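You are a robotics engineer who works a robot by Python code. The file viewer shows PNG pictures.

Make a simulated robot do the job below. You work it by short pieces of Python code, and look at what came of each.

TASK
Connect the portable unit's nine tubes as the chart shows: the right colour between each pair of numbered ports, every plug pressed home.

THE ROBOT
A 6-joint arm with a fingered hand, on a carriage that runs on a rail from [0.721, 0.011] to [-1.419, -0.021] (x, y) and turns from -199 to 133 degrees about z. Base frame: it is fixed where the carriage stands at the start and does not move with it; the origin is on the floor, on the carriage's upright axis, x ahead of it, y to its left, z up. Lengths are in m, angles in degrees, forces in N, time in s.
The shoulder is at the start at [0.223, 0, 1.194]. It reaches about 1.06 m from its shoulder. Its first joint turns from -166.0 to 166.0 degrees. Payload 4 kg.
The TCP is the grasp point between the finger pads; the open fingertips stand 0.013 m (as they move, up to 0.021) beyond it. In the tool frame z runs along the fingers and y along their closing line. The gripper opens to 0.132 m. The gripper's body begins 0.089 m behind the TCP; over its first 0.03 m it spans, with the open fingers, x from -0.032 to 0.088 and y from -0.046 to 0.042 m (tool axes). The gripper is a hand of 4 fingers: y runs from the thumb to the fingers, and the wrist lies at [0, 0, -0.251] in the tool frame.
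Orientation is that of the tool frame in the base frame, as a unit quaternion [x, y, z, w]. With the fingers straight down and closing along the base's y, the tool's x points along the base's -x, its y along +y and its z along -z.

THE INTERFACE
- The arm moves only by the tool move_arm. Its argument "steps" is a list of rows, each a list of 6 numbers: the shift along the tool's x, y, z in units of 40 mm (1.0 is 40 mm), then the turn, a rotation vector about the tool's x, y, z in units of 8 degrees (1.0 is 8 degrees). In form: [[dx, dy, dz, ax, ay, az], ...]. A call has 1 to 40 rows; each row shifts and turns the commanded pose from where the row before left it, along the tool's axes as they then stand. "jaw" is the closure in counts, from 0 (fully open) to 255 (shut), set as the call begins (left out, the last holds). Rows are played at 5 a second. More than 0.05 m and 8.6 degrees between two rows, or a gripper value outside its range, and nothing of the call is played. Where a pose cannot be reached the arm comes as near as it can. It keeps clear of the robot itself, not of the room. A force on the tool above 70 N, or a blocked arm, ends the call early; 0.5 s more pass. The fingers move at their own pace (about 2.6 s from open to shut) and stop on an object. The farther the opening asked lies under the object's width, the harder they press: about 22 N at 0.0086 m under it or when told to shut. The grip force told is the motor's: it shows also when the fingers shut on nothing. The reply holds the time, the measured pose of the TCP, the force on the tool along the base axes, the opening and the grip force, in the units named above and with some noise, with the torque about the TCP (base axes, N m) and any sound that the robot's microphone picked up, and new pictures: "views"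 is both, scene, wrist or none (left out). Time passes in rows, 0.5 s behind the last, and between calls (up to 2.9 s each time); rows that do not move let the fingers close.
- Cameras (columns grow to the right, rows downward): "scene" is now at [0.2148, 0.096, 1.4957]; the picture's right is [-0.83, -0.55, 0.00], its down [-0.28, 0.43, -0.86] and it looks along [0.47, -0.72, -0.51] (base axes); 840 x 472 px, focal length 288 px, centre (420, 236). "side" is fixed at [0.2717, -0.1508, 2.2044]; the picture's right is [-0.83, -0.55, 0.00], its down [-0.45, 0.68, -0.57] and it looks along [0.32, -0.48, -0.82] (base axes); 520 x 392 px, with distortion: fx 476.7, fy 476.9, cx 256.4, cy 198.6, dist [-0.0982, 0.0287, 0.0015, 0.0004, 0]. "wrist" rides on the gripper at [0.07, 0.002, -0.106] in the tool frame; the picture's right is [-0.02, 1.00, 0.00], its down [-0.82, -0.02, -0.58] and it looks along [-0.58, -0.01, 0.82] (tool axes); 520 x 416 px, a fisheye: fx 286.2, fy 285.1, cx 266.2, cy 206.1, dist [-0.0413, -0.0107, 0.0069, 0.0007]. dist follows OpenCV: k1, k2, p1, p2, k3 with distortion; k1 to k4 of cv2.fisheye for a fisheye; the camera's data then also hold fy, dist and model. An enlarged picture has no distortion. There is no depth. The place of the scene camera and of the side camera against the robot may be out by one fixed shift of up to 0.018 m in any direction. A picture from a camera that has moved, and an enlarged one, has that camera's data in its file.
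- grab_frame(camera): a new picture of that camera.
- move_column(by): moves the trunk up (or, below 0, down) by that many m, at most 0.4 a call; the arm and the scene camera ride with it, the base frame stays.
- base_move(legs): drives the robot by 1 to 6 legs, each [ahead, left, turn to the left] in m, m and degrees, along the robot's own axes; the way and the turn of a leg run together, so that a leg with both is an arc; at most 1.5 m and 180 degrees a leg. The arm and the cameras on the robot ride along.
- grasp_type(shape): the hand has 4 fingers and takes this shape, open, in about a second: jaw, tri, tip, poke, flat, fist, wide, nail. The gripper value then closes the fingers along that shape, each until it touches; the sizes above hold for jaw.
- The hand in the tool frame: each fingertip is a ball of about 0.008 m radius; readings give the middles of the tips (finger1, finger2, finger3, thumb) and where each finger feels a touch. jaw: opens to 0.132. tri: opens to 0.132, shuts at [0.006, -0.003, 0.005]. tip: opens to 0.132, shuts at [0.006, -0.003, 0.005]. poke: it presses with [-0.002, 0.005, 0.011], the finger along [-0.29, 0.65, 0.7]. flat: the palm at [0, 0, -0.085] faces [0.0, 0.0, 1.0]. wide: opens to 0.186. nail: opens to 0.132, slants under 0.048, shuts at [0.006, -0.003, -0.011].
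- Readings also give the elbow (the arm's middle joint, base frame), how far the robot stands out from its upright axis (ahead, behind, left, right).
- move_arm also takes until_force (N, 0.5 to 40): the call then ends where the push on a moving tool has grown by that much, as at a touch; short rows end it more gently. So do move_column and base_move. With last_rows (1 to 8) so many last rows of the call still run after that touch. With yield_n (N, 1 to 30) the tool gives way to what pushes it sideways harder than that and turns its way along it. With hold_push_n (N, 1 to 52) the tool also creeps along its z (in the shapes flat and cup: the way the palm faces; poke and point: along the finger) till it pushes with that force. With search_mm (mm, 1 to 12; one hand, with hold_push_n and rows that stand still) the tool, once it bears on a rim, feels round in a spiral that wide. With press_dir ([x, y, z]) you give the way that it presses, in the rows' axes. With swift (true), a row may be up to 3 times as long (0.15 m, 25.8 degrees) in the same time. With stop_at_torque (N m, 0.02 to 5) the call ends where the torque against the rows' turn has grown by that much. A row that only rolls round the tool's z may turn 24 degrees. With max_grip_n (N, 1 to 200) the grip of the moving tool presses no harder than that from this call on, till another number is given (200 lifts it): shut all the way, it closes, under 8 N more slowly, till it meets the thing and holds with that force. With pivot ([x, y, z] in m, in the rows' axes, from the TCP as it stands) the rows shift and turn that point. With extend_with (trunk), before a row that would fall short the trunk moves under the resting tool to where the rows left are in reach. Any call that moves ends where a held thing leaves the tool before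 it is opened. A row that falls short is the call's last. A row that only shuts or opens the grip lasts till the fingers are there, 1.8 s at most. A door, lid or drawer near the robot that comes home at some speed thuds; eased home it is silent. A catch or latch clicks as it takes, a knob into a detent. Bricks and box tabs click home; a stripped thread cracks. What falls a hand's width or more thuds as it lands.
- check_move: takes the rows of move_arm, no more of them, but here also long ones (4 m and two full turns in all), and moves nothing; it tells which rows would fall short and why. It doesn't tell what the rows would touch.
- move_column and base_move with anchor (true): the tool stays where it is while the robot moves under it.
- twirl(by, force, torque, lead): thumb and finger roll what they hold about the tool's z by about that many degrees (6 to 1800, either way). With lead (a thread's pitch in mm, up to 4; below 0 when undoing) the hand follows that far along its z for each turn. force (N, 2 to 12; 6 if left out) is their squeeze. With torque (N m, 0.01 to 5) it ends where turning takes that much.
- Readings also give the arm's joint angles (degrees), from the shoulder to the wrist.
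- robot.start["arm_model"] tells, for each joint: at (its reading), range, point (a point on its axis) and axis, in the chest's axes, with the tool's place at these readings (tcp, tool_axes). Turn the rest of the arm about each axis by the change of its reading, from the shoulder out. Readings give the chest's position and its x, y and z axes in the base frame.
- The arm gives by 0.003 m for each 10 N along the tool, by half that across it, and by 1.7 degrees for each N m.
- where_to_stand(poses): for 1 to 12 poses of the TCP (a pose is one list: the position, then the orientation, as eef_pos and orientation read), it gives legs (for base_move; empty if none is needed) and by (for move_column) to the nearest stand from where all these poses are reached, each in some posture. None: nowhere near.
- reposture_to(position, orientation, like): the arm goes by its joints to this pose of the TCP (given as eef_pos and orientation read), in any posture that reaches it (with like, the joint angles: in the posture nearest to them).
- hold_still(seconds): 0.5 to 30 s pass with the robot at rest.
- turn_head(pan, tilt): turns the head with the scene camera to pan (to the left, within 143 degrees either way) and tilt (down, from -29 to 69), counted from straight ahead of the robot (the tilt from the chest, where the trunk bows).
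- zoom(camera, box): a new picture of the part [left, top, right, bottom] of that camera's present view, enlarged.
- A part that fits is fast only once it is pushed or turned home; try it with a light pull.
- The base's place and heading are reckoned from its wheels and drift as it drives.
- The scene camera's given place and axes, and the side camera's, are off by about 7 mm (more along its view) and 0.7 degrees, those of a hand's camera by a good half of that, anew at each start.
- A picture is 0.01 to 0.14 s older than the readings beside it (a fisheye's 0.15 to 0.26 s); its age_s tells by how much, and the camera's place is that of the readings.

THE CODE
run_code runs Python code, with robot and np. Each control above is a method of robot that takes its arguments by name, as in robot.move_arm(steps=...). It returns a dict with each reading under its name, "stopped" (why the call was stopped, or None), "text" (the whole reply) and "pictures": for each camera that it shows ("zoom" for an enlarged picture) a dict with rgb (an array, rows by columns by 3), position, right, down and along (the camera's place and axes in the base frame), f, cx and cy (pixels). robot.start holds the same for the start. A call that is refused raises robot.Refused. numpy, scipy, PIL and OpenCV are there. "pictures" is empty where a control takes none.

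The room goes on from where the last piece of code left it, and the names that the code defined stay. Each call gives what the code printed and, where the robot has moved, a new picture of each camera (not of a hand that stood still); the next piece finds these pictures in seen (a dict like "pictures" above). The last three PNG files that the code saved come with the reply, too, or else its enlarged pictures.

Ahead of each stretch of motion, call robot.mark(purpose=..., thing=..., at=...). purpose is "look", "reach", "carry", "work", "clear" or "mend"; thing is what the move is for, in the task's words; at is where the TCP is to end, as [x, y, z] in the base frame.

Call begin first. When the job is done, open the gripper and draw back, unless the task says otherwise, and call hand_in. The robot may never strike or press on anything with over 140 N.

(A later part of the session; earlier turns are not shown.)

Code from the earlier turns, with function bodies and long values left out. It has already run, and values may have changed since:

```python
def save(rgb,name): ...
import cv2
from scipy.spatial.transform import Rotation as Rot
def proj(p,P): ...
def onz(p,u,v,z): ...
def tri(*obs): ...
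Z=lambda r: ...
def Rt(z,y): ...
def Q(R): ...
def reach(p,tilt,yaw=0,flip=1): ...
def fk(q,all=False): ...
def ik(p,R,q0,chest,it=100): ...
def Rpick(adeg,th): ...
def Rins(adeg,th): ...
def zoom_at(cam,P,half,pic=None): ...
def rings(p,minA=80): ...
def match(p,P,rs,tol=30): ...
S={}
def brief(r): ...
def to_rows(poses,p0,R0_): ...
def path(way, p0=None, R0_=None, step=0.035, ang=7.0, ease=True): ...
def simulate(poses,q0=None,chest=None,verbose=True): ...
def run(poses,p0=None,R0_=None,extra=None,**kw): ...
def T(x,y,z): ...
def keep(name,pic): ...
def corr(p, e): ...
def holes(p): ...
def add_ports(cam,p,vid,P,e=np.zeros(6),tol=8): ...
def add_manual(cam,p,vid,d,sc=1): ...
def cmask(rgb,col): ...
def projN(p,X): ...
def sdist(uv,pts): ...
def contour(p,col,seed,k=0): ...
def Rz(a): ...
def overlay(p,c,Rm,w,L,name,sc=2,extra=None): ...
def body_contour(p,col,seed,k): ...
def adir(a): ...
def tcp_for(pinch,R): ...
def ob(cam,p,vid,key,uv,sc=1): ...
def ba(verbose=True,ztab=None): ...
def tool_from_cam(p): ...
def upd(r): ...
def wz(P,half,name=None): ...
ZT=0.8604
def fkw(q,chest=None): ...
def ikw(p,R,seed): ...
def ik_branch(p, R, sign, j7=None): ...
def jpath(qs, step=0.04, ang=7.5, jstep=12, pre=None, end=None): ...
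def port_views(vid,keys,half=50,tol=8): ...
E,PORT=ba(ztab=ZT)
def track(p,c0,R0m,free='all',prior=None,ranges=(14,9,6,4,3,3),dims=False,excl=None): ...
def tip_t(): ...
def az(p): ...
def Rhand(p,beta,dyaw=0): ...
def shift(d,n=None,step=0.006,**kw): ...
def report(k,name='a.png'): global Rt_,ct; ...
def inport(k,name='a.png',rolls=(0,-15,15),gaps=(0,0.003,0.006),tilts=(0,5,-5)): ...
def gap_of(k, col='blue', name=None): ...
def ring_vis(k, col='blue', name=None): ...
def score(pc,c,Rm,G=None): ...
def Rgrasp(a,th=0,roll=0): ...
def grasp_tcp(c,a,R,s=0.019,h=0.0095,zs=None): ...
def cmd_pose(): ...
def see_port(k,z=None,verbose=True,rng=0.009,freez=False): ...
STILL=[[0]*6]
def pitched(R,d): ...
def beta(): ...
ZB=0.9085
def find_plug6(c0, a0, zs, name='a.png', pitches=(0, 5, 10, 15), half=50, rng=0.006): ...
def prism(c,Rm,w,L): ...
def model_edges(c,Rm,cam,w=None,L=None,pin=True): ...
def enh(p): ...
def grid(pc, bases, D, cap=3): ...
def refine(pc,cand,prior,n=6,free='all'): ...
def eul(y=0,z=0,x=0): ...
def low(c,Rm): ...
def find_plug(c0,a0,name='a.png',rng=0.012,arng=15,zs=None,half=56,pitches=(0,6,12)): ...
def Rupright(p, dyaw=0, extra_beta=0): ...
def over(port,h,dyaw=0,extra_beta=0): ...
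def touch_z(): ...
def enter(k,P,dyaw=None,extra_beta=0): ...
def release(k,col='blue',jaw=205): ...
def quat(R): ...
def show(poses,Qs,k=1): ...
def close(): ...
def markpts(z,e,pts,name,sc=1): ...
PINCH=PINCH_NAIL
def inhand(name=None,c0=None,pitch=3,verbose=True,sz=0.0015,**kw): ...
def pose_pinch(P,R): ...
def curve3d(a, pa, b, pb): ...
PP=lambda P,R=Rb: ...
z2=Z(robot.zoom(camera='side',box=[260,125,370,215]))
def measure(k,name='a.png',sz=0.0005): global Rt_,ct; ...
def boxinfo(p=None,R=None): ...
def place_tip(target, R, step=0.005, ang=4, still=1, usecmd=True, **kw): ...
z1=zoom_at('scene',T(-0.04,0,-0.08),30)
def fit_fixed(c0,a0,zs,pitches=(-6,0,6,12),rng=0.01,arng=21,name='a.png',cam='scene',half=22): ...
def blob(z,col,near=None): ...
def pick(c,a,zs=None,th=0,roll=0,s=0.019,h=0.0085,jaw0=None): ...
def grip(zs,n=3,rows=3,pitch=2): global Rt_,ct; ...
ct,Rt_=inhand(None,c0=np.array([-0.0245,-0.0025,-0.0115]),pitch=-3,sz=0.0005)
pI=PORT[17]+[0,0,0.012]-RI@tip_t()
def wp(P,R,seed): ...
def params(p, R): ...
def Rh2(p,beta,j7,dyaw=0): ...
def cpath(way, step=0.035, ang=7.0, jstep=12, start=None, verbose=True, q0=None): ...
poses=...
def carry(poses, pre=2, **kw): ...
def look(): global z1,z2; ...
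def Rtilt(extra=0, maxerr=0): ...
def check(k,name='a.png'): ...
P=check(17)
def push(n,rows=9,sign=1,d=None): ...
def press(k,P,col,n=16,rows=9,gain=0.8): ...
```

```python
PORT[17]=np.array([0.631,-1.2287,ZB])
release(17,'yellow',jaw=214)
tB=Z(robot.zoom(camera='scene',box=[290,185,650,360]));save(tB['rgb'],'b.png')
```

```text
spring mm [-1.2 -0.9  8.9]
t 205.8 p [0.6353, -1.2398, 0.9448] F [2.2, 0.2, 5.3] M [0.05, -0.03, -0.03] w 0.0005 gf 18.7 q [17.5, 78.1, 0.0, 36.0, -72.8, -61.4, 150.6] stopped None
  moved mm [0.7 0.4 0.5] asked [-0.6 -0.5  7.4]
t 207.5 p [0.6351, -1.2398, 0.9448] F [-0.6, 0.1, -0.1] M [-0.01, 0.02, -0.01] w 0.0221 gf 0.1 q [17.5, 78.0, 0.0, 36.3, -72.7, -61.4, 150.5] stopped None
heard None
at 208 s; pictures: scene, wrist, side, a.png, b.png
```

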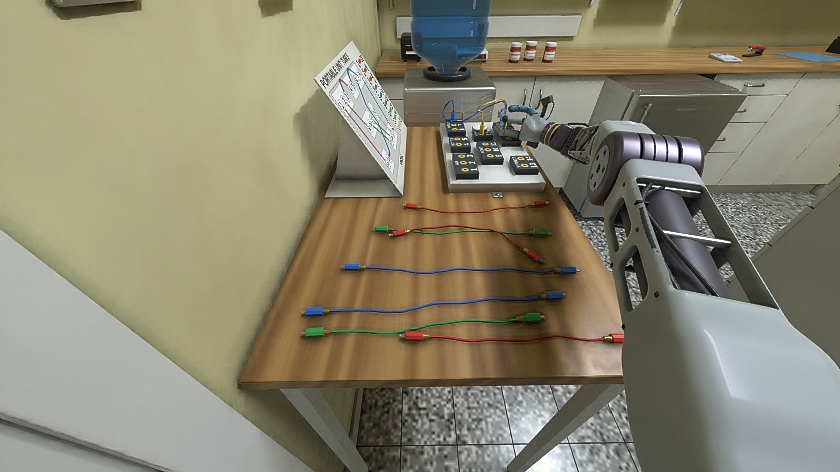

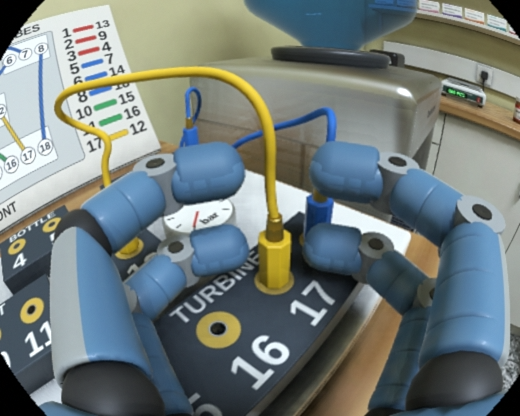

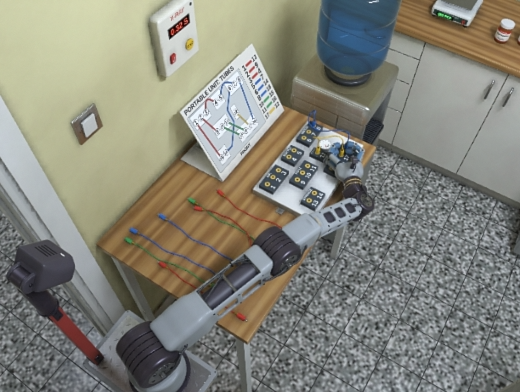

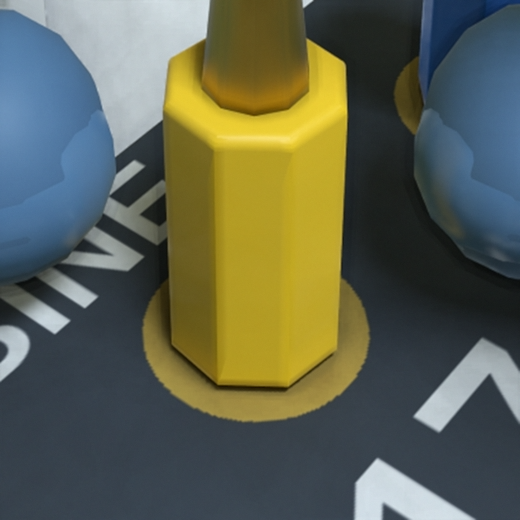

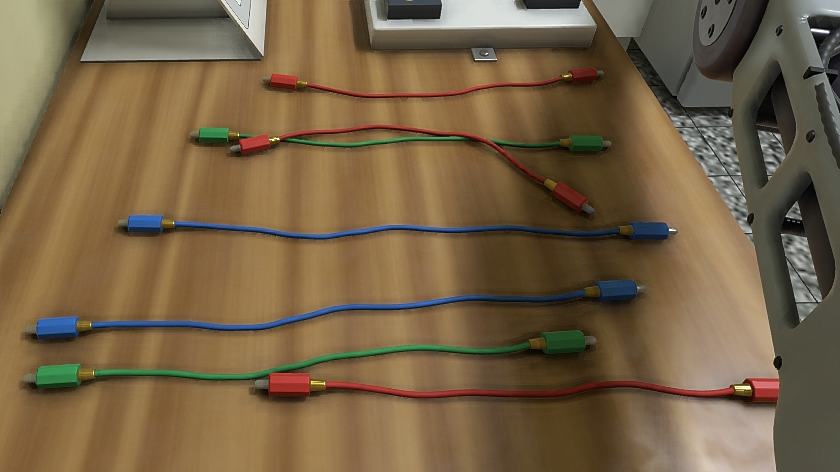

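```python
zc=Z(robot.zoom(camera='scene',box=[470,195,590,345]));save(zc['rgb'],'a.png');print(zc['rgb'].shape)
pc=corr(tB,E['scene'])
for n,(u,v) in dict(g2=(586,143),g2tip=(611,144),g2sl=(559,144),r2=(570,196),r2tip=(594,212),r2sl=(546,181),r2t1=(520,165),r2t2=(500,149),r2t3=(475,139),g1=(563,342),g1tip=(596,343),g1sl=(530,344),b1=(617,290),b1sl=(585,293),b1t=(550,298),b1t2=(500,298),r1t=(550,390),r1t2=(500,393),b2=(650,230),b2sl=(620,231),r3=(582,75)).items():
    print(n,onz(pc,u,v,ZT+(0.003 if 't' in n and 'tip' not in n else 0.0065)).round(4))
```

```text
(472, 840, 3)
g2 [ 0.6354 -0.7882  0.8669]
g2tip [ 0.6136 -0.7869  0.8669]
g2sl [ 0.6599 -0.7868  0.8669]
r2 [ 0.6685 -0.7222  0.8669]
r2tip [ 0.6543 -0.7044  0.8669]
r2sl [ 0.6837 -0.7397  0.8669]
r2t1 [ 0.6995 -0.763   0.8634]
r2t2 [ 0.7125 -0.7839  0.8634]
r2t3 [ 0.7325 -0.7974  0.8634]
g1 [ 0.712  -0.5856  0.8669]
g1tip [ 0.6901 -0.5849  0.8669]
g1sl [ 0.7346 -0.5839  0.8669]
b1 [ 0.6614 -0.6283  0.8669]
b1sl [ 0.6852 -0.6256  0.8669]
b1t [ 0.7099 -0.6237  0.8634]
b1t2 [ 0.7458 -0.6235  0.8634]
r1t [ 0.7285 -0.5527  0.8634]
r1t2 [ 0.761  -0.5505  0.8634]
b2 [ 0.6165 -0.6855  0.8669]
b2sl [ 0.6403 -0.6843  0.8669]
r3 [ 0.6082 -0.8919  0.8669]
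at 208 s; pictures: a.png
```

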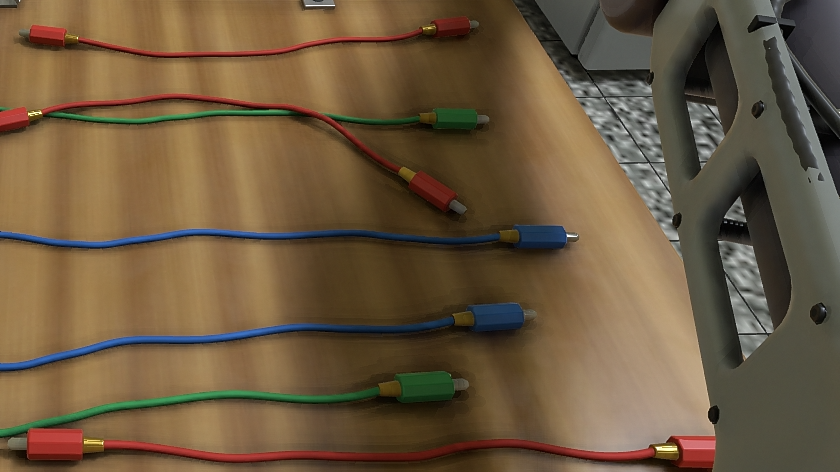

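```python
cG=np.array([0.6365,-0.787,ZT+0.0065]);aG=180
Rg=Rgrasp(aG,0);pg=grasp_tcp(cG,aG,Rg,h=0.008)
poses,Qs=cpath([(T(0.014,0,-0.035),S['R']),([0.615,-1.13,1.01],12,90,18),([0.63,-1.05,1.03],24,82,0),([0.645,-0.88,0.98],66,28,0),(pg+[-0.004,0,0.04],Rg)],step=0.04,ang=7.5)
show(poses,Qs)
```

```text
n 26 ok True err 0.0 
 min [  6.  16.  36. -73. -65.  -5.] max [ 20.  78. 112.   0.  46. 150.] maxstep [ 3.  7. 12. 16.  7. 15.] end [  6.  22. 112.   0.  46.  -5.]
[ 0.628 -1.231  0.948] b -2 [ 18.  76.  39. -73. -63. 149.]
[ 0.613 -1.212  0.957] b -2 [ 20.  72.  47. -72. -65. 146.]
[ 0.613 -1.192  0.969] b -1 [ 20.  66.  59. -69. -64. 140.]
[ 0.613 -1.176  0.981] b 2 [ 19.  58.  70. -64. -59. 135.]
[ 0.614 -1.162  0.992] b 5 [ 18.  52.  80. -58. -53. 129.]
[ 0.614 -1.149  1.001] b 8 [ 16.  47.  87. -51. -46. 125.]
[ 0.615 -1.132  1.009] b 12 [ 14.  42.  93. -42. -39. 119.]
[ 0.618 -1.109  1.018] b 15 [ 11.  37.  98. -31. -33. 111.]
[ 0.623 -1.083  1.025] b 19 [  8.  32. 103. -15. -27.  98.]
[ 0.63  -1.052  1.03 ] b 24 [  6.  27. 107.  -0. -20.  82.]
[ 0.633 -1.025  1.029] b 29 [  6.  24. 109.  -0. -14.  77.]
[ 0.635 -1.003  1.026] b 34 [  6.  21. 110.  -0.  -8.  72.]
[ 0.637 -0.983  1.022] b 39 [  6.  19. 111.  -0.  -2.  66.]
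[ 0.638 -0.966  1.017] b 43 [  6.  18. 111.   0.   4.  60.]
[ 0.639 -0.95   1.011] b 47 [  6.  17. 111.   0.   9.  54.]
[ 0.64  -0.934  1.005] b 52 [  6.  17. 111.   0.  14.  48.]
[ 0.641 -0.919  0.998] b 56 [  6.  16. 111.   0.  19.  42.]
[ 0.643 -0.903  0.991] b 60 [  6.  16. 111.   0.  23.  36.]
[ 0.644 -0.887  0.983] b 64 [  6.  16. 110.   0.  28.  30.]
[ 0.646 -0.87   0.974] b 69 [  6.  16. 110.   0.  32.  24.]
[ 0.648 -0.853  0.963] b 73 [  6.  17. 111.   0.  36.  19.]
[ 0.65  -0.836  0.949] b 77 [  6.  17. 111.   0.  39.  13.]
[ 0.652 -0.82   0.933] b 82 [  6.  19. 111.   0.  41.   7.]
[ 0.655 -0.804  0.915] b 86 [  6.  20. 112.   0.  44.   1.]
[ 0.656 -0.793  0.903] b 89 [  6.  21. 112.   0.  45.  -3.]
[ 0.657 -0.789  0.897] b 90 [  6.  22. 112.   0.  46.  -5.]
at 208 s; pictures: none, as the robot has not moved
```

```python
def go(poses,still=2,**kw):
    d=cmd_pose()-S['p'];p0=S['p']+d if np.linalg.norm(d)>0.002 else None
    if p0 is not None:print('from commanded pose',(d*1000).round(1))
    return run(poses,p0=p0,extra=STILL*still,**kw)
robot.mark(purpose='reach',thing='green tube for 11-16, first plug',at=[float(v) for v in pg])
r=go(poses,jaw=216)
cG,aG=find_plug(cG,aG,'a.png',rng=0.008,arng=9,pitches=(0,))
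```

```text
t 213.2 p [0.6572, -0.7864, 0.8961] F [1.0, -0.2, 0.5] M [0.02, -0.01, -0.01] w 0.0212 gf 0.0 q [5.7, 22.0, 0.0, 112.5, 0.2, 45.7, -5.3] stopped None
  miss mm [ 0.4  0.2 -0. ] deg [ 0.18 -0.18  0.17]
plug at [ 0.6375 -0.7857  0.8672] a 178.6 pin down -1.1 score 572 med 0.3 in tool [-0.02   -0.0025  0.0302]
at 213 s; pictures: scene, wrist, side, a.png
```

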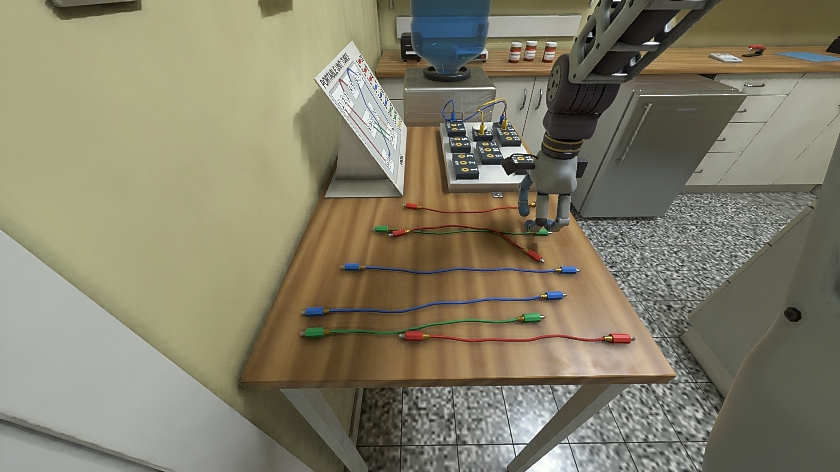

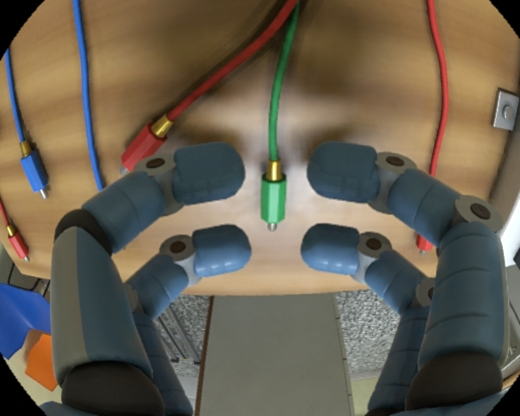

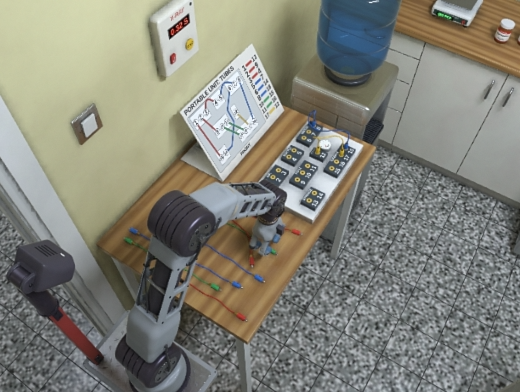

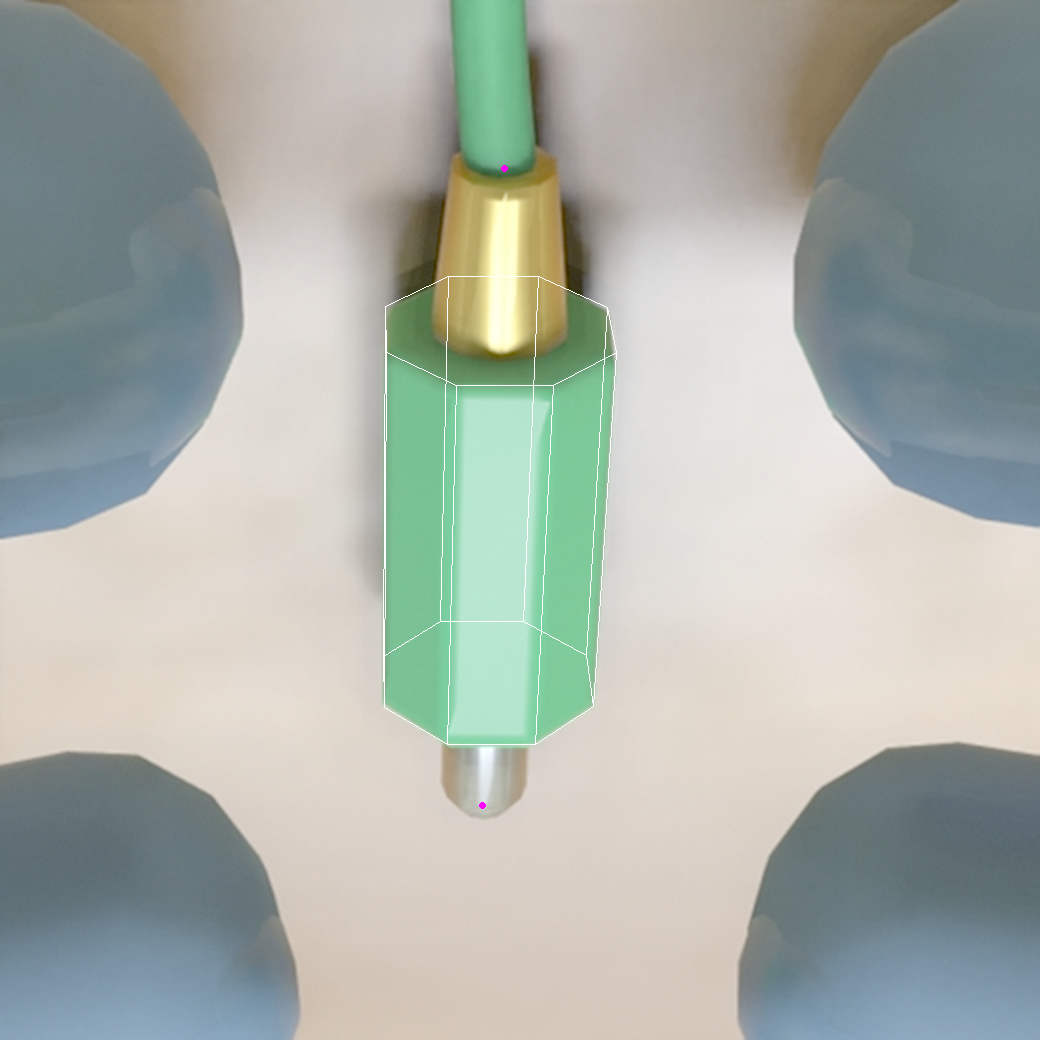

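```python
r=pick(cG,aG,h=0.008,s=0.0185)
grip(ZT,n=3,rows=2,pitch=-1)
```

```text
t 214.9 p [0.6636, -0.7888, 0.8556] F [-0.9, -0.1, 3.7] M [-0.03, 0.02, 0.02] w 0.0205 gf 0.0 q [5.2, 25.5, 0.0, 114.3, 0.2, 40.4, -2.8] stopped None
  miss mm [-0.8 -0.6  0.5] deg [ 0.14 -0.19 -0.37]
pinch height 0.0084 plug in tool [-0.0232 -0.002  -0.0094] [[0.0172, 0.0177, -0.0029], [-0.0188, 0.0171, -0.0027], [-0.0191, -0.0172, -0.0026], [0.0193, -0.0181, -0.0032]]
t 215.5 p [0.6636, -0.7886, 0.856] F [-0.7, 0.8, 3.7] M [0.0, 0.02, 0.0] w 0.0197 gf 0.1 q [5.1, 25.5, 0.0, 114.3, 0.2, 40.4, -2.8] stopped None
pinch height 0.0087 [[0.0179, 0.0176, -0.0033], [-0.0194, 0.0169, -0.0026], [-0.019, -0.0152, -0.0027], [0.019, -0.0172, -0.0031]]
t 217.0 p [0.6625, -0.7877, 0.8582] F [0.1, -1.5, 2.4] M [0.02, -0.03, -0.01] w 0.0033 gf 4.4 q [5.2, 25.4, 0.0, 114.3, 0.5, 40.5, -3.0] stopped None
pinch height 0.0085 [[0.0175, 0.0068, -0.0095], [-0.0182, 0.0136, -0.0113], [-0.0183, -0.0128, -0.0112], [0.0196, -0.0075, -0.01]] [[0.0178, 0.0059, -0.0035], [-0.0182, 0.0073, -0.0109], [-0.0178, -0.006, -0.0108], [0.0166, -0.0069, -0.0033]]
in hand: centre [-0.0241 -0.0013 -0.0095] pitch -0.3 side 0.5 roll -6.5 tip [-0.0466 -0.0011 -0.0096] score 691 med 0.31
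touch z -0.010490000000000001
at 217 s; pictures: scene, wrist, side, a.png
```

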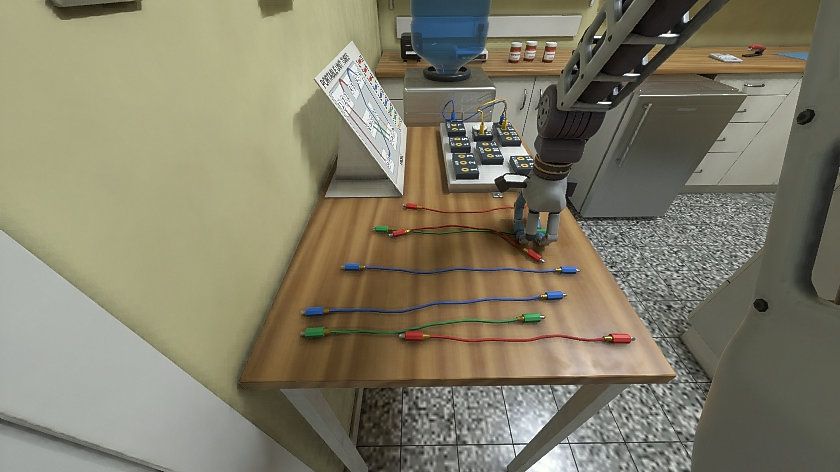

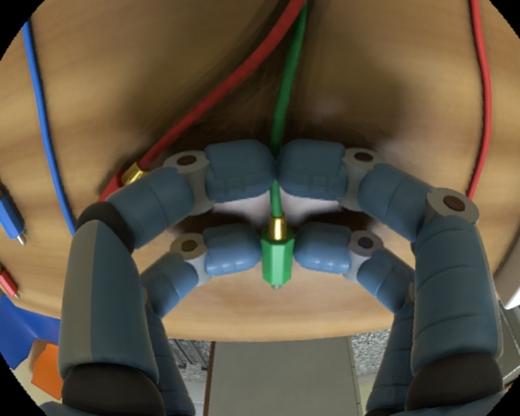

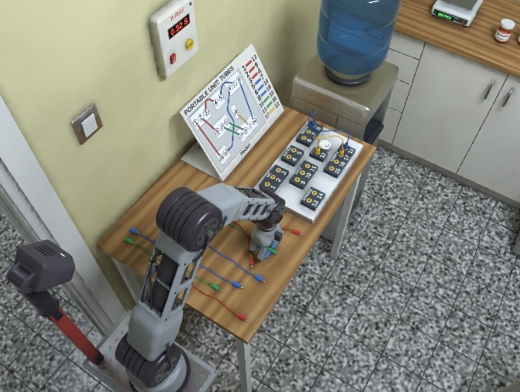

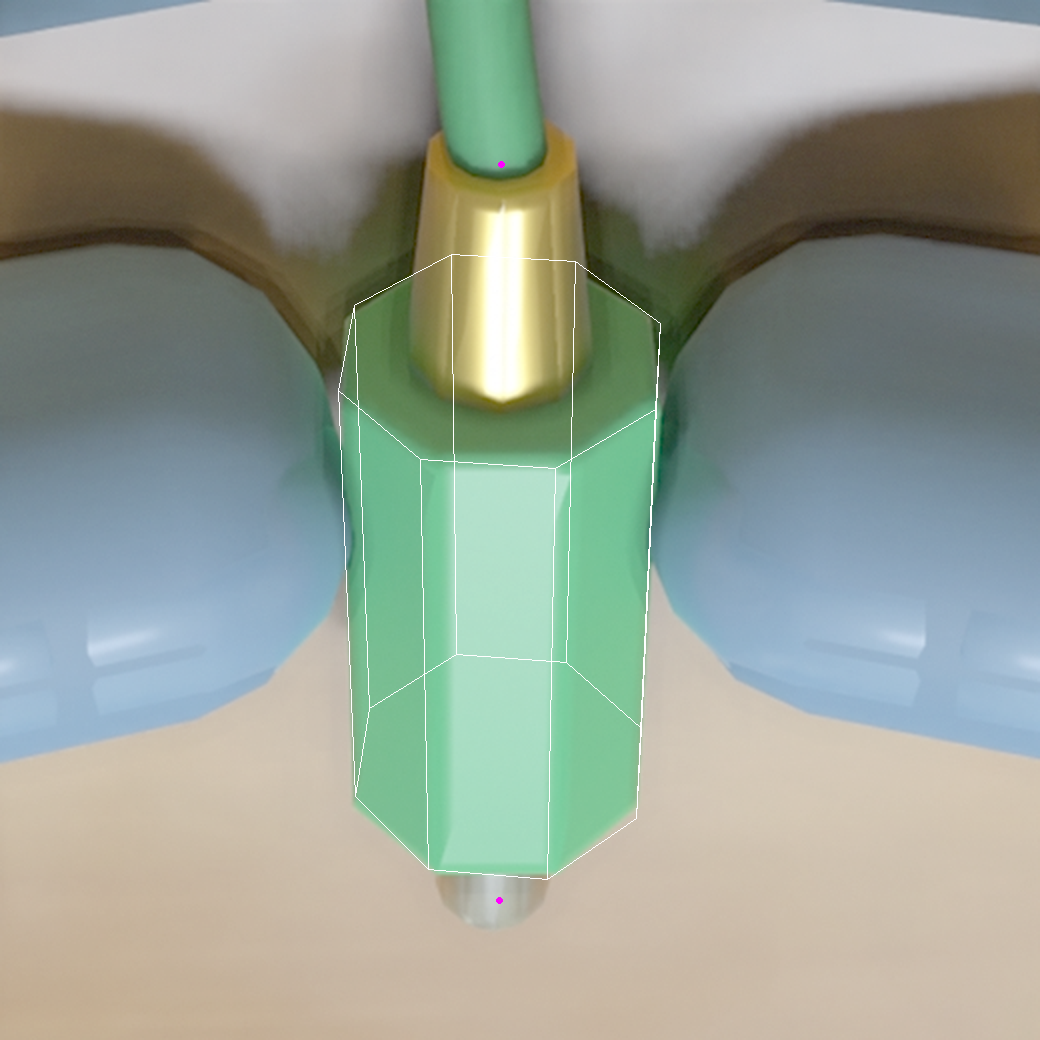

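```python
RI=Rupright(PORT[16],40,1.5);pI=PORT[16]+[0,0,0.012]-RI@tip_t()
PH=np.array([0.724,-0.972,1.175]);RH=Rupright(PH,20,0)
poses,Qs=cpath([(S['p']+[0,-0.004,0.015],S['R']),(S['p']+[0.002,-0.04,0.05],S['R']),([0.675,-0.86,1.02],72,0,0),([0.695,-0.895,1.16],42,12,0),([0.712,-0.94,1.21],10,58,0),(pose_pinch(PH,RH),RH)],step=0.03,ang=7)
show(poses,Qs)
```

```text
n 28 ok True err 0.0 
 min [ -0.  -1. 103. -42. -49.  -3.] max [  9.  25. 121.   0.  52. 121.] maxstep [ 2.  4.  5.  9.  6. 12.] end [  9.  14. 116. -42. -49. 121.]
[ 0.662 -0.79   0.866] b 90 [  5.  25. 114.   0.  42.  -3.]
[ 0.663 -0.801  0.883] b 90 [  5.  24. 111.   0.  45.  -3.]
[ 0.664 -0.823  0.901] b 90 [  5.  25. 106.   0.  49.  -2.]
[ 0.666 -0.837  0.927] b 89 [  4.  24. 103.   0.  52.  -2.]
[ 0.668 -0.845  0.954] b 85 [  4.  21. 103.   0.  51.  -1.]
[ 0.671 -0.851  0.982] b 80 [  4.  18. 104.   0.  47.  -1.]
[ 0.674 -0.858  1.01 ] b 74 [  3.  14. 106.   0.  44.  -0.]
[ 0.677 -0.864  1.038] b 69 [  3.  11. 106.   0.  41.   1.]
[ 0.681 -0.871  1.066] b 64 [  3.   9. 107.   0.  38.   2.]
[ 0.684 -0.877  1.094] b 58 [  2.   6. 107.   0.  35.   4.]
[ 0.688 -0.883  1.122] b 52 [  2.   4. 108.   0.  30.   6.]
[ 0.692 -0.89   1.147] b 46 [  1.   2. 109.   0.  25.   9.]
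[ 0.696 -0.897  1.163] b 41 [  1.   0. 111.   0.  19.  13.]
[ 0.699 -0.903  1.174] b 35 [  1.  -0. 113.   0.  13.  18.]
[ 0.701 -0.909  1.183] b 31 [  1.  -1. 115.   0.   7.  23.]
[ 0.703 -0.914  1.191] b 27 [  0.  -1. 116.   0.   1.  28.]
[ 0.704 -0.918  1.197] b 23 [  0.  -1. 118.  -0.  -4.  34.]
[ 0.706 -0.923  1.202] b 19 [  0.  -0. 119.  -0.  -9.  39.]
[ 0.708 -0.928  1.206] b 16 [ -0.   0. 120.  -0. -14.  45.]
[ 0.71  -0.933  1.209] b 13 [ -0.   1. 120.  -0. -18.  51.]
[ 0.712 -0.94   1.21 ] b 10 [ -0.   2. 121.  -0. -23.  58.]
[ 0.714 -0.947  1.21 ] b 8 [ -0.   4. 121.  -3. -27.  67.]
[ 0.717 -0.954  1.208] b 5 [  1.   5. 121. -11. -32.  79.]
[ 0.719 -0.961  1.206] b 3 [  3.   7. 120. -20. -36.  91.]
[ 0.722 -0.969  1.203] b 2 [  5.   9. 119. -28. -40. 102.]
[ 0.724 -0.976  1.198] b 1 [  7.  12. 118. -36. -45. 112.]
[ 0.726 -0.981  1.195] b -0 [  9.  14. 117. -40. -48. 119.]
[ 0.727 -0.983  1.193] b -0 [  9.  14. 116. -42. -49. 121.]
at 217 s; pictures: none, as the robot has not moved
```

```python
robot.mark(purpose='carry',thing='green tube, first plug to port 16',at=[float(v) for v in pI])
r=carry(poses,jaw=255,max_grip_n=18)
z1=Z(robot.zoom(camera='scene',box=[400,110,560,210]));save(z1['rgb'],'b.png')
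z2=Z(robot.zoom(camera='side',box=[235,140,335,220]));save(z2['rgb'],'c.png')
print(T(*PINCH))
```

```text
cmd-meas mm [ 0.2  1.7 -2. ]
t 223.7 p [0.7272, -0.9834, 1.1941] F [1.4, -0.7, 0.7] M [-0.02, 0.0, 0.0] w 0.0015 gf 18.5 q [9.4, 14.5, 0.0, 115.7, -43.1, -49.5, 121.6] stopped None
  miss mm [ 0.2  0.1 -0.8] touch [None, [-0.0181, 0.0061, -0.012], [-0.0184, -0.0058, -0.0118], None] heard None
[ 0.724  -0.972   1.1742]
at 224 s; pictures: scene, wrist, side, b.png, c.png
```

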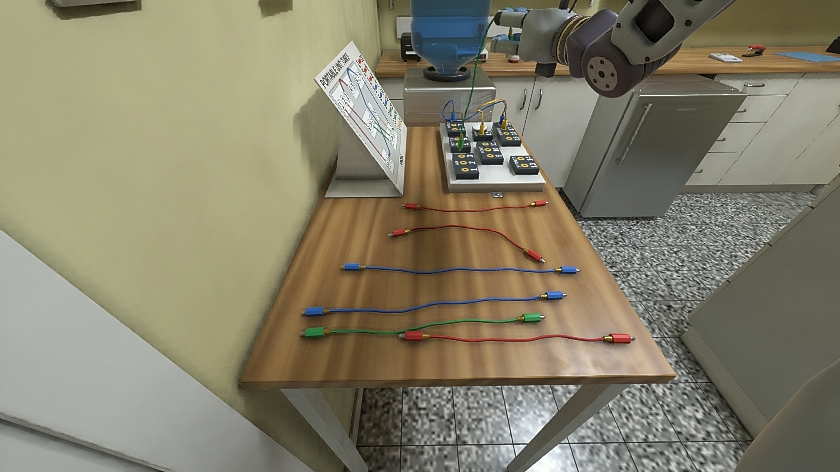

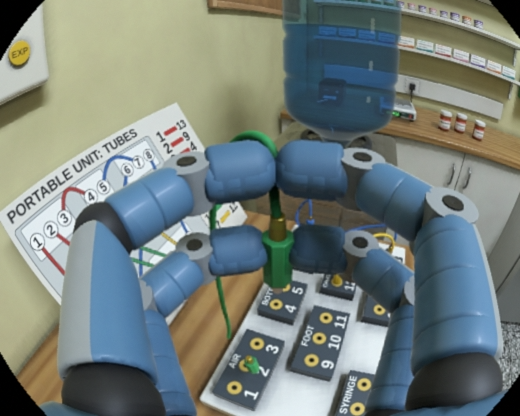

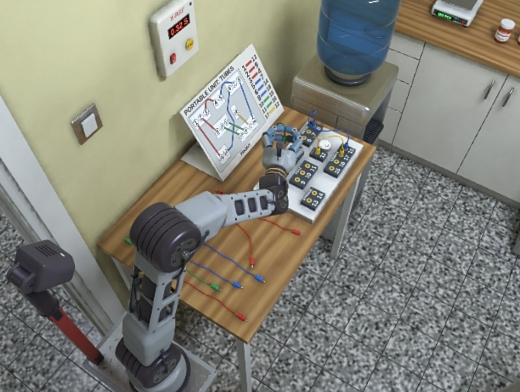

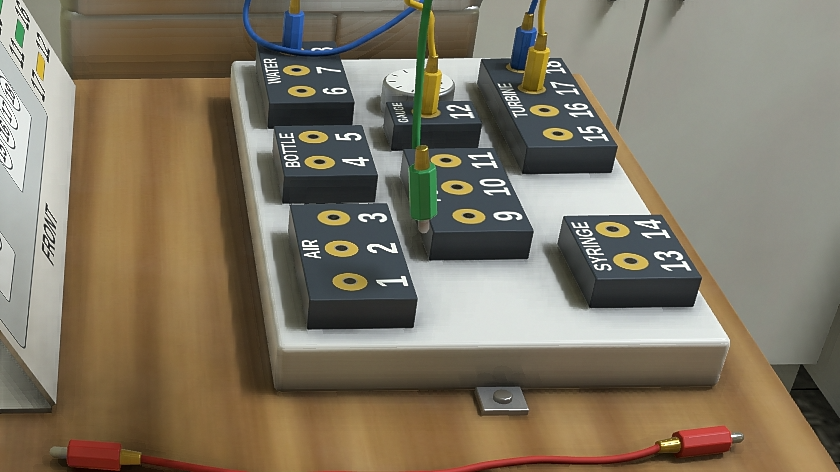

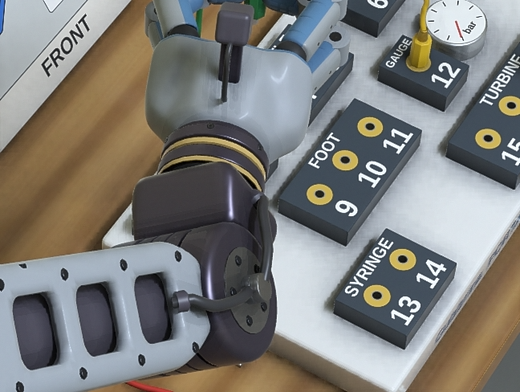

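```python
z1=Z(robot.zoom(camera='scene',box=[400,110,560,210]));save(z1['rgb'],'b.png')
S['wpic']=robot.grab_frame(camera='wrist')['pictures']['wrist']
z3=wz([0.765,-0.99,0.95],50);save(z3['rgb'],'a.png')
```

```text
at 227 s; pictures: b.png, a.png
```

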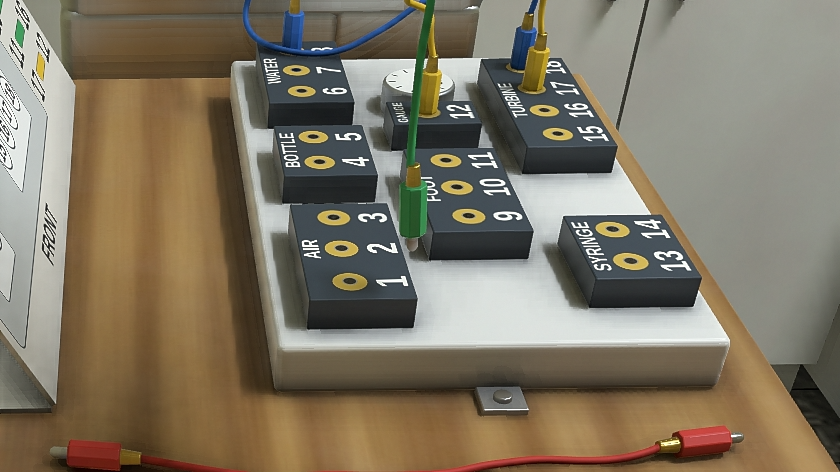

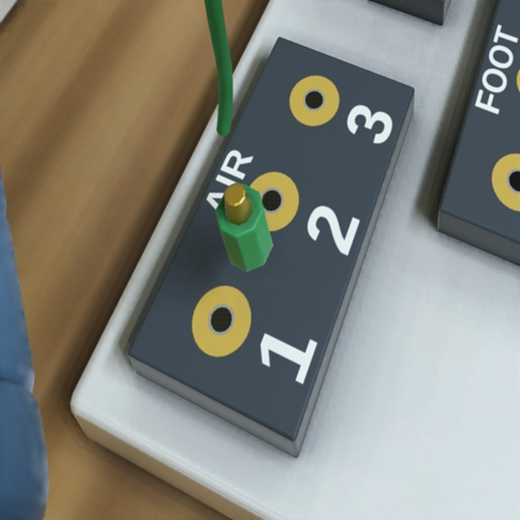

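```python
def plug_px(z,col):
    m=blob(z,col).astype(np.uint8);dt=cv2.distanceTransform(m,cv2.DIST_L2,5)
    k=dt>0.7*dt.max();n,lab=cv2.connectedComponents(k.astype(np.uint8));i=np.unravel_index(np.argmax(dt),dt.shape)
    vv,uu=np.nonzero(lab==lab[i]);return uu.mean()+0.5,vv.mean()+0.5
def hang(col,P0,box=[400,100,560,210]):
    z1=Z(robot.zoom(camera='scene',box=box));S['wpic']=robot.grab_frame(camera='wrist')['pictures']['wrist'];z3=wz(P0,50)
    X,res=tri((corr(z1,E['scene']),*plug_px(z1,col)),(corr(z3,E['wrist']),*plug_px(z3,col)));print('hanging plug',X,res);return X,z1,z3
X,z1,z3=hang('green',[0.765,-0.99,0.95],[420,140,520,200])
r=robot.hold_still(seconds=2.2)
X,z1,z3=hang('green',[0.765,-0.99,0.95],[420,140,520,200]);save(z1['rgb'],'b.png');save(z3['rgb'],'a.png')
```

```text
hanging plug [ 0.7562 -0.9725  0.949 ] [0.0056, 0.0056]
hanging plug [ 0.7734 -0.9786  0.9508] [0.0055, 0.0055]
at 233 s; pictures: scene, wrist, side, b.png, a.png
```

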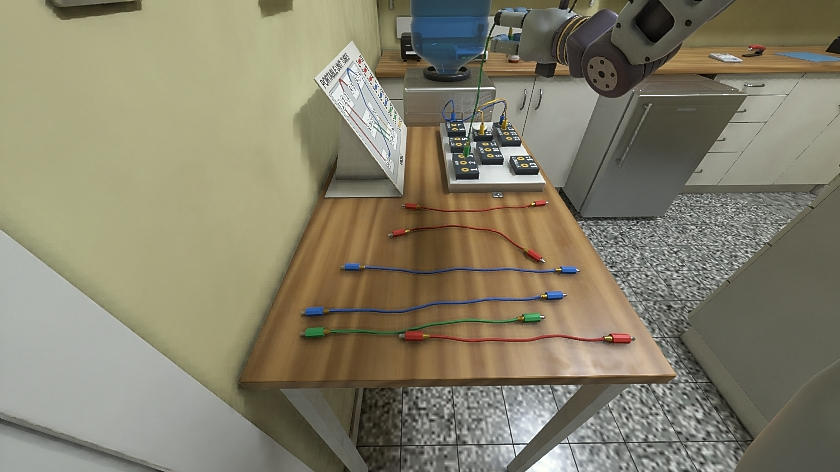

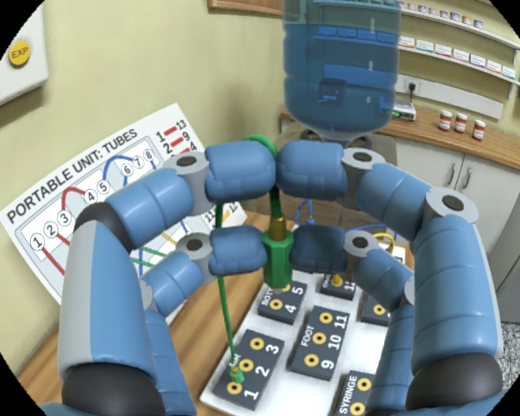

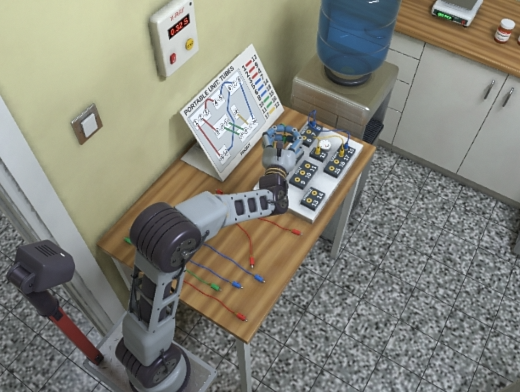

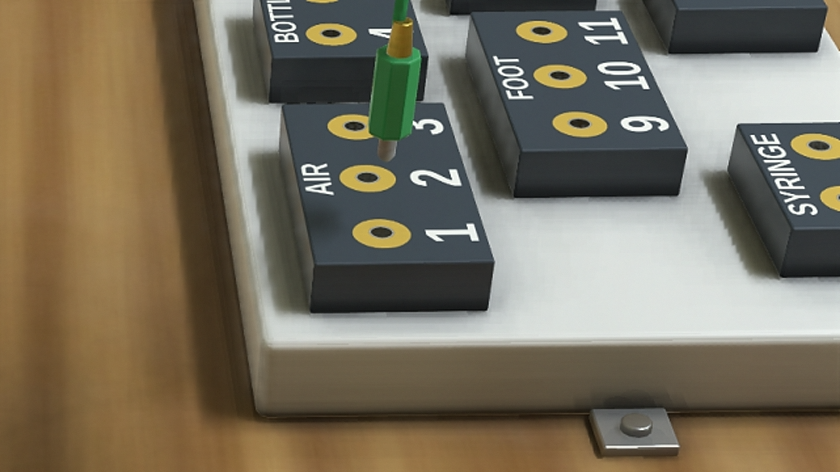

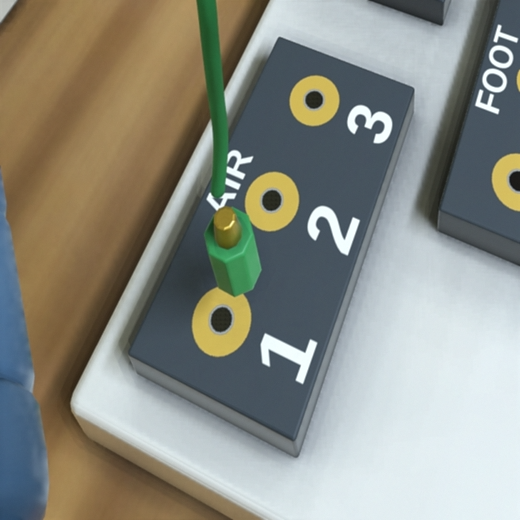

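```python
def PU(P,dyaw,eb=0.0):
    P=np.array(P,float);R=Rupright(P,dyaw,eb);return pose_pinch(P,R),R
ct,Rt_=inhand(None,c0=ct+[0,0,-0.001],pitch=-1,sz=0.0007)
RI=Rupright(PORT[16],40,1.5);pI=PORT[16]+[0,0,0.012]-RI@tip_t()
ps=[PU([0.725,-0.976,1.169],20),PU([0.727,-0.983,1.159],20),PU([0.728,-0.986,1.151],20)]
ps+=cpath([PU([0.715,-1.025,1.14],23),PU([0.685,-1.09,1.108],29),PU([0.652,-1.155,1.046],36),(pI+[0,0.003,0.018],RI)],start=ps[-1],step=0.022,q0=S['q'])[0]
simulate(ps)
r=go(ps);print(r.get('touch'))
P=measure(16);look()
```

```text
in hand: centre [-0.0251 -0.0015 -0.0101] pitch -3.8 side 0.5 roll 2.3 tip [-0.0476 -0.0013 -0.0116] score 654 med 0.28
n 16 ok True err 0.0 
 min [  9.  14.  62. -64. -62. 116.] max [ 18.  63. 116. -38. -50. 138.] maxstep [1. 5. 4. 5. 6. 5.] end [ 18.  63.  62. -64. -62. 138.]
n 19 ok True err 0.0 
 min [  9.  14.  62. -64. -62. 116.] max [ 18.  63. 117. -37. -50. 138.] maxstep [1. 3. 4. 5. 5. 4.] end [ 18.  63.  62. -64. -62. 138.]
from commanded pose [ 1.6 -0.1  1.7]
t 242.7 p [0.634, -1.1982, 0.9853] F [0.6, 0.1, 0.1] M [0.01, 0.02, 0.0] w 0.0013 gf 18.1 q [17.5, 63.1, 0.0, 62.5, -63.3, -61.6, 137.0] stopped None
  miss mm [-2.5  0.  -2.4] deg [-0.24 -0.   -0.6 ]
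[None, [-0.0183, 0.0063, -0.0129], [-0.0182, -0.0062, -0.0124], None]
in hand: centre [-0.0248 -0.0013 -0.0101] pitch -4.0 side 0.6 roll -0.9 tip [-0.0473 -0.0011 -0.0116] score 621 med 0.37
port 16 [ 0.6289 -1.1925  0.9085] off mm [-2.5  0.5  0. ] ring d 17.91 n 378 by size [-2.2  0.1 -0.7]
tip-port mm [-0.   2.3 27.9] axis [-0.019  0.019 -1.   ] beta -2.5
at 246 s; pictures: scene, wrist, side, a.png, b.png, c.png
```

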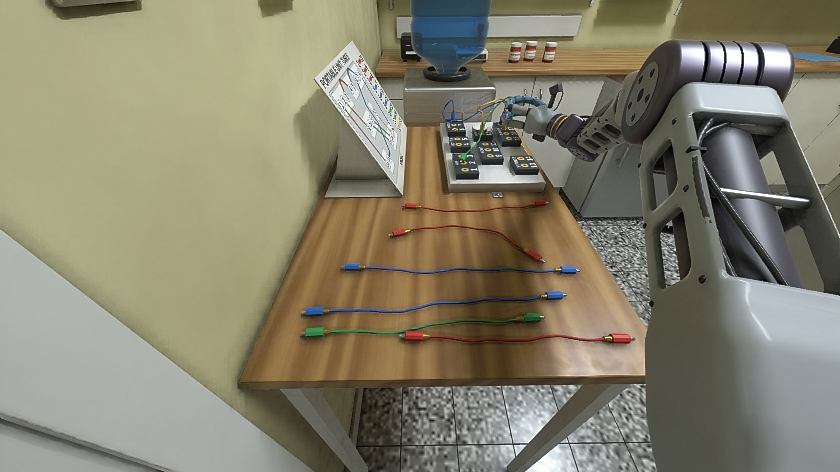

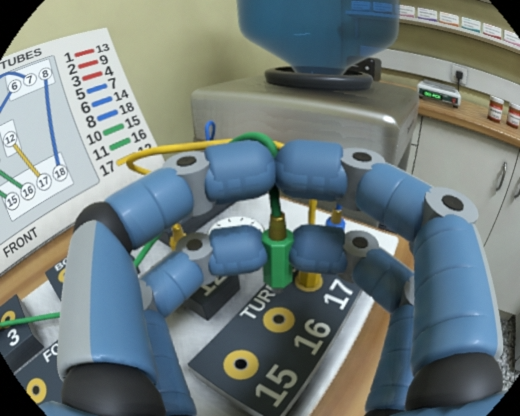

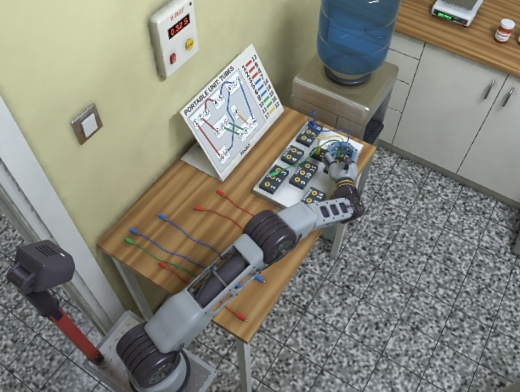

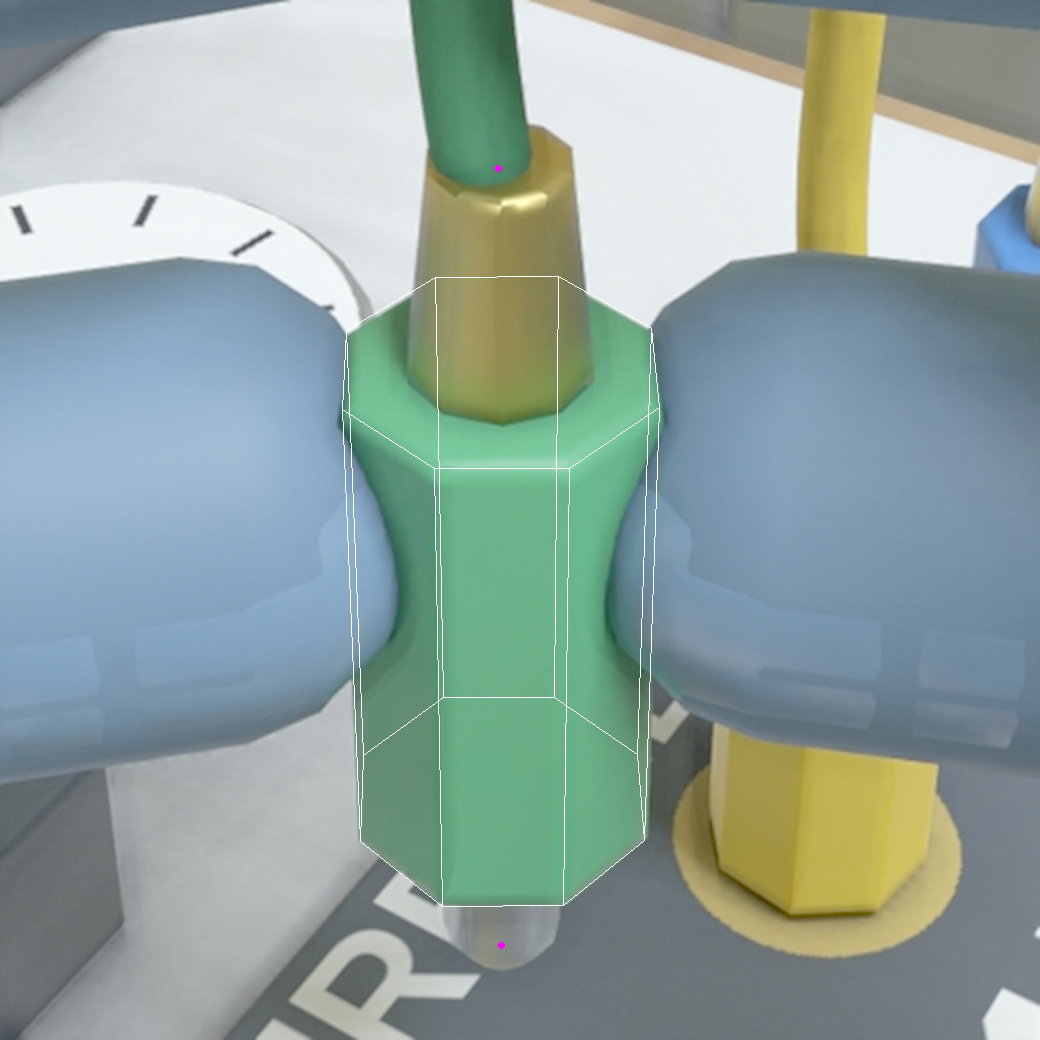

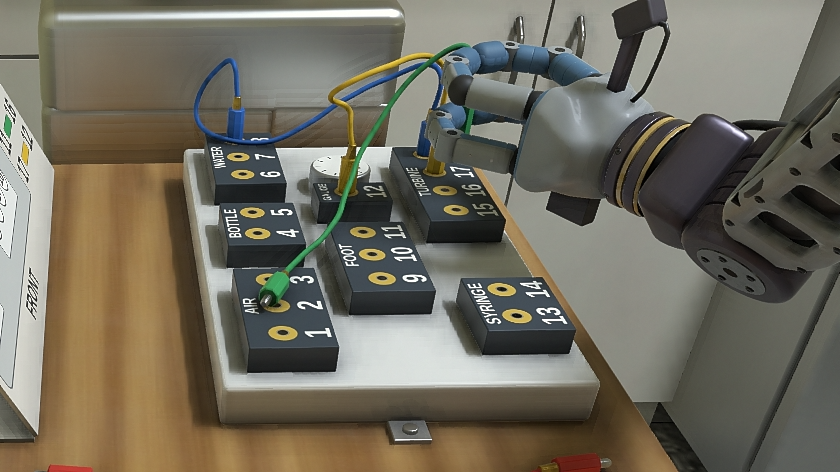

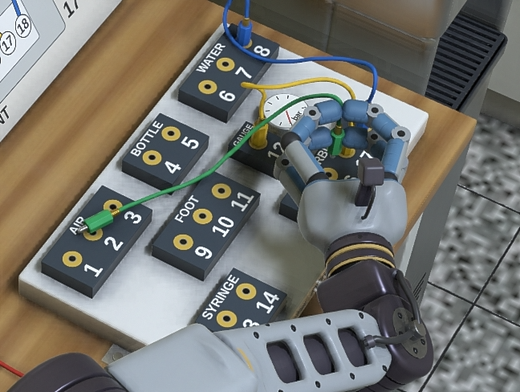

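```python
r=place_tip(P+[0,0,0.002],Rtilt(2.2),step=0.008,still=2)
P=check(16);boxinfo()
```

```text
from commanded pose [ 1.1 -0.3  2.5]
t 250.6 p [0.633, -1.2013, 0.9568] F [-0.5, -0.1, -0.7] M [0.01, 0.01, -0.01] w 0.0013 gf 17.8 q [17.6, 65.8, 0.0, 60.6, -64.0, -61.8, 137.3] stopped None
  miss mm [-0.3 -0.6 -0.9] deg [ 0.23 -0.19  0.51]
port 16 [ 0.6295 -1.1934  0.9085] off mm [-1.9 -0.4  0. ] ring d 17.85 n 319 by size [-1.5 -1.1 -1. ]
tip-port mm [-0.8  0.5  1.1] axis [-0.019  0.035 -0.999] beta -1.7
box bottom corners [[0.5795, -1.1137, 0.9011], [0.5615, -1.0884, 0.9002], [0.5681, -1.1218, 0.9009], [0.5501, -1.0966, 0.9]]
at 251 s; pictures: scene, wrist, side, a.png
```

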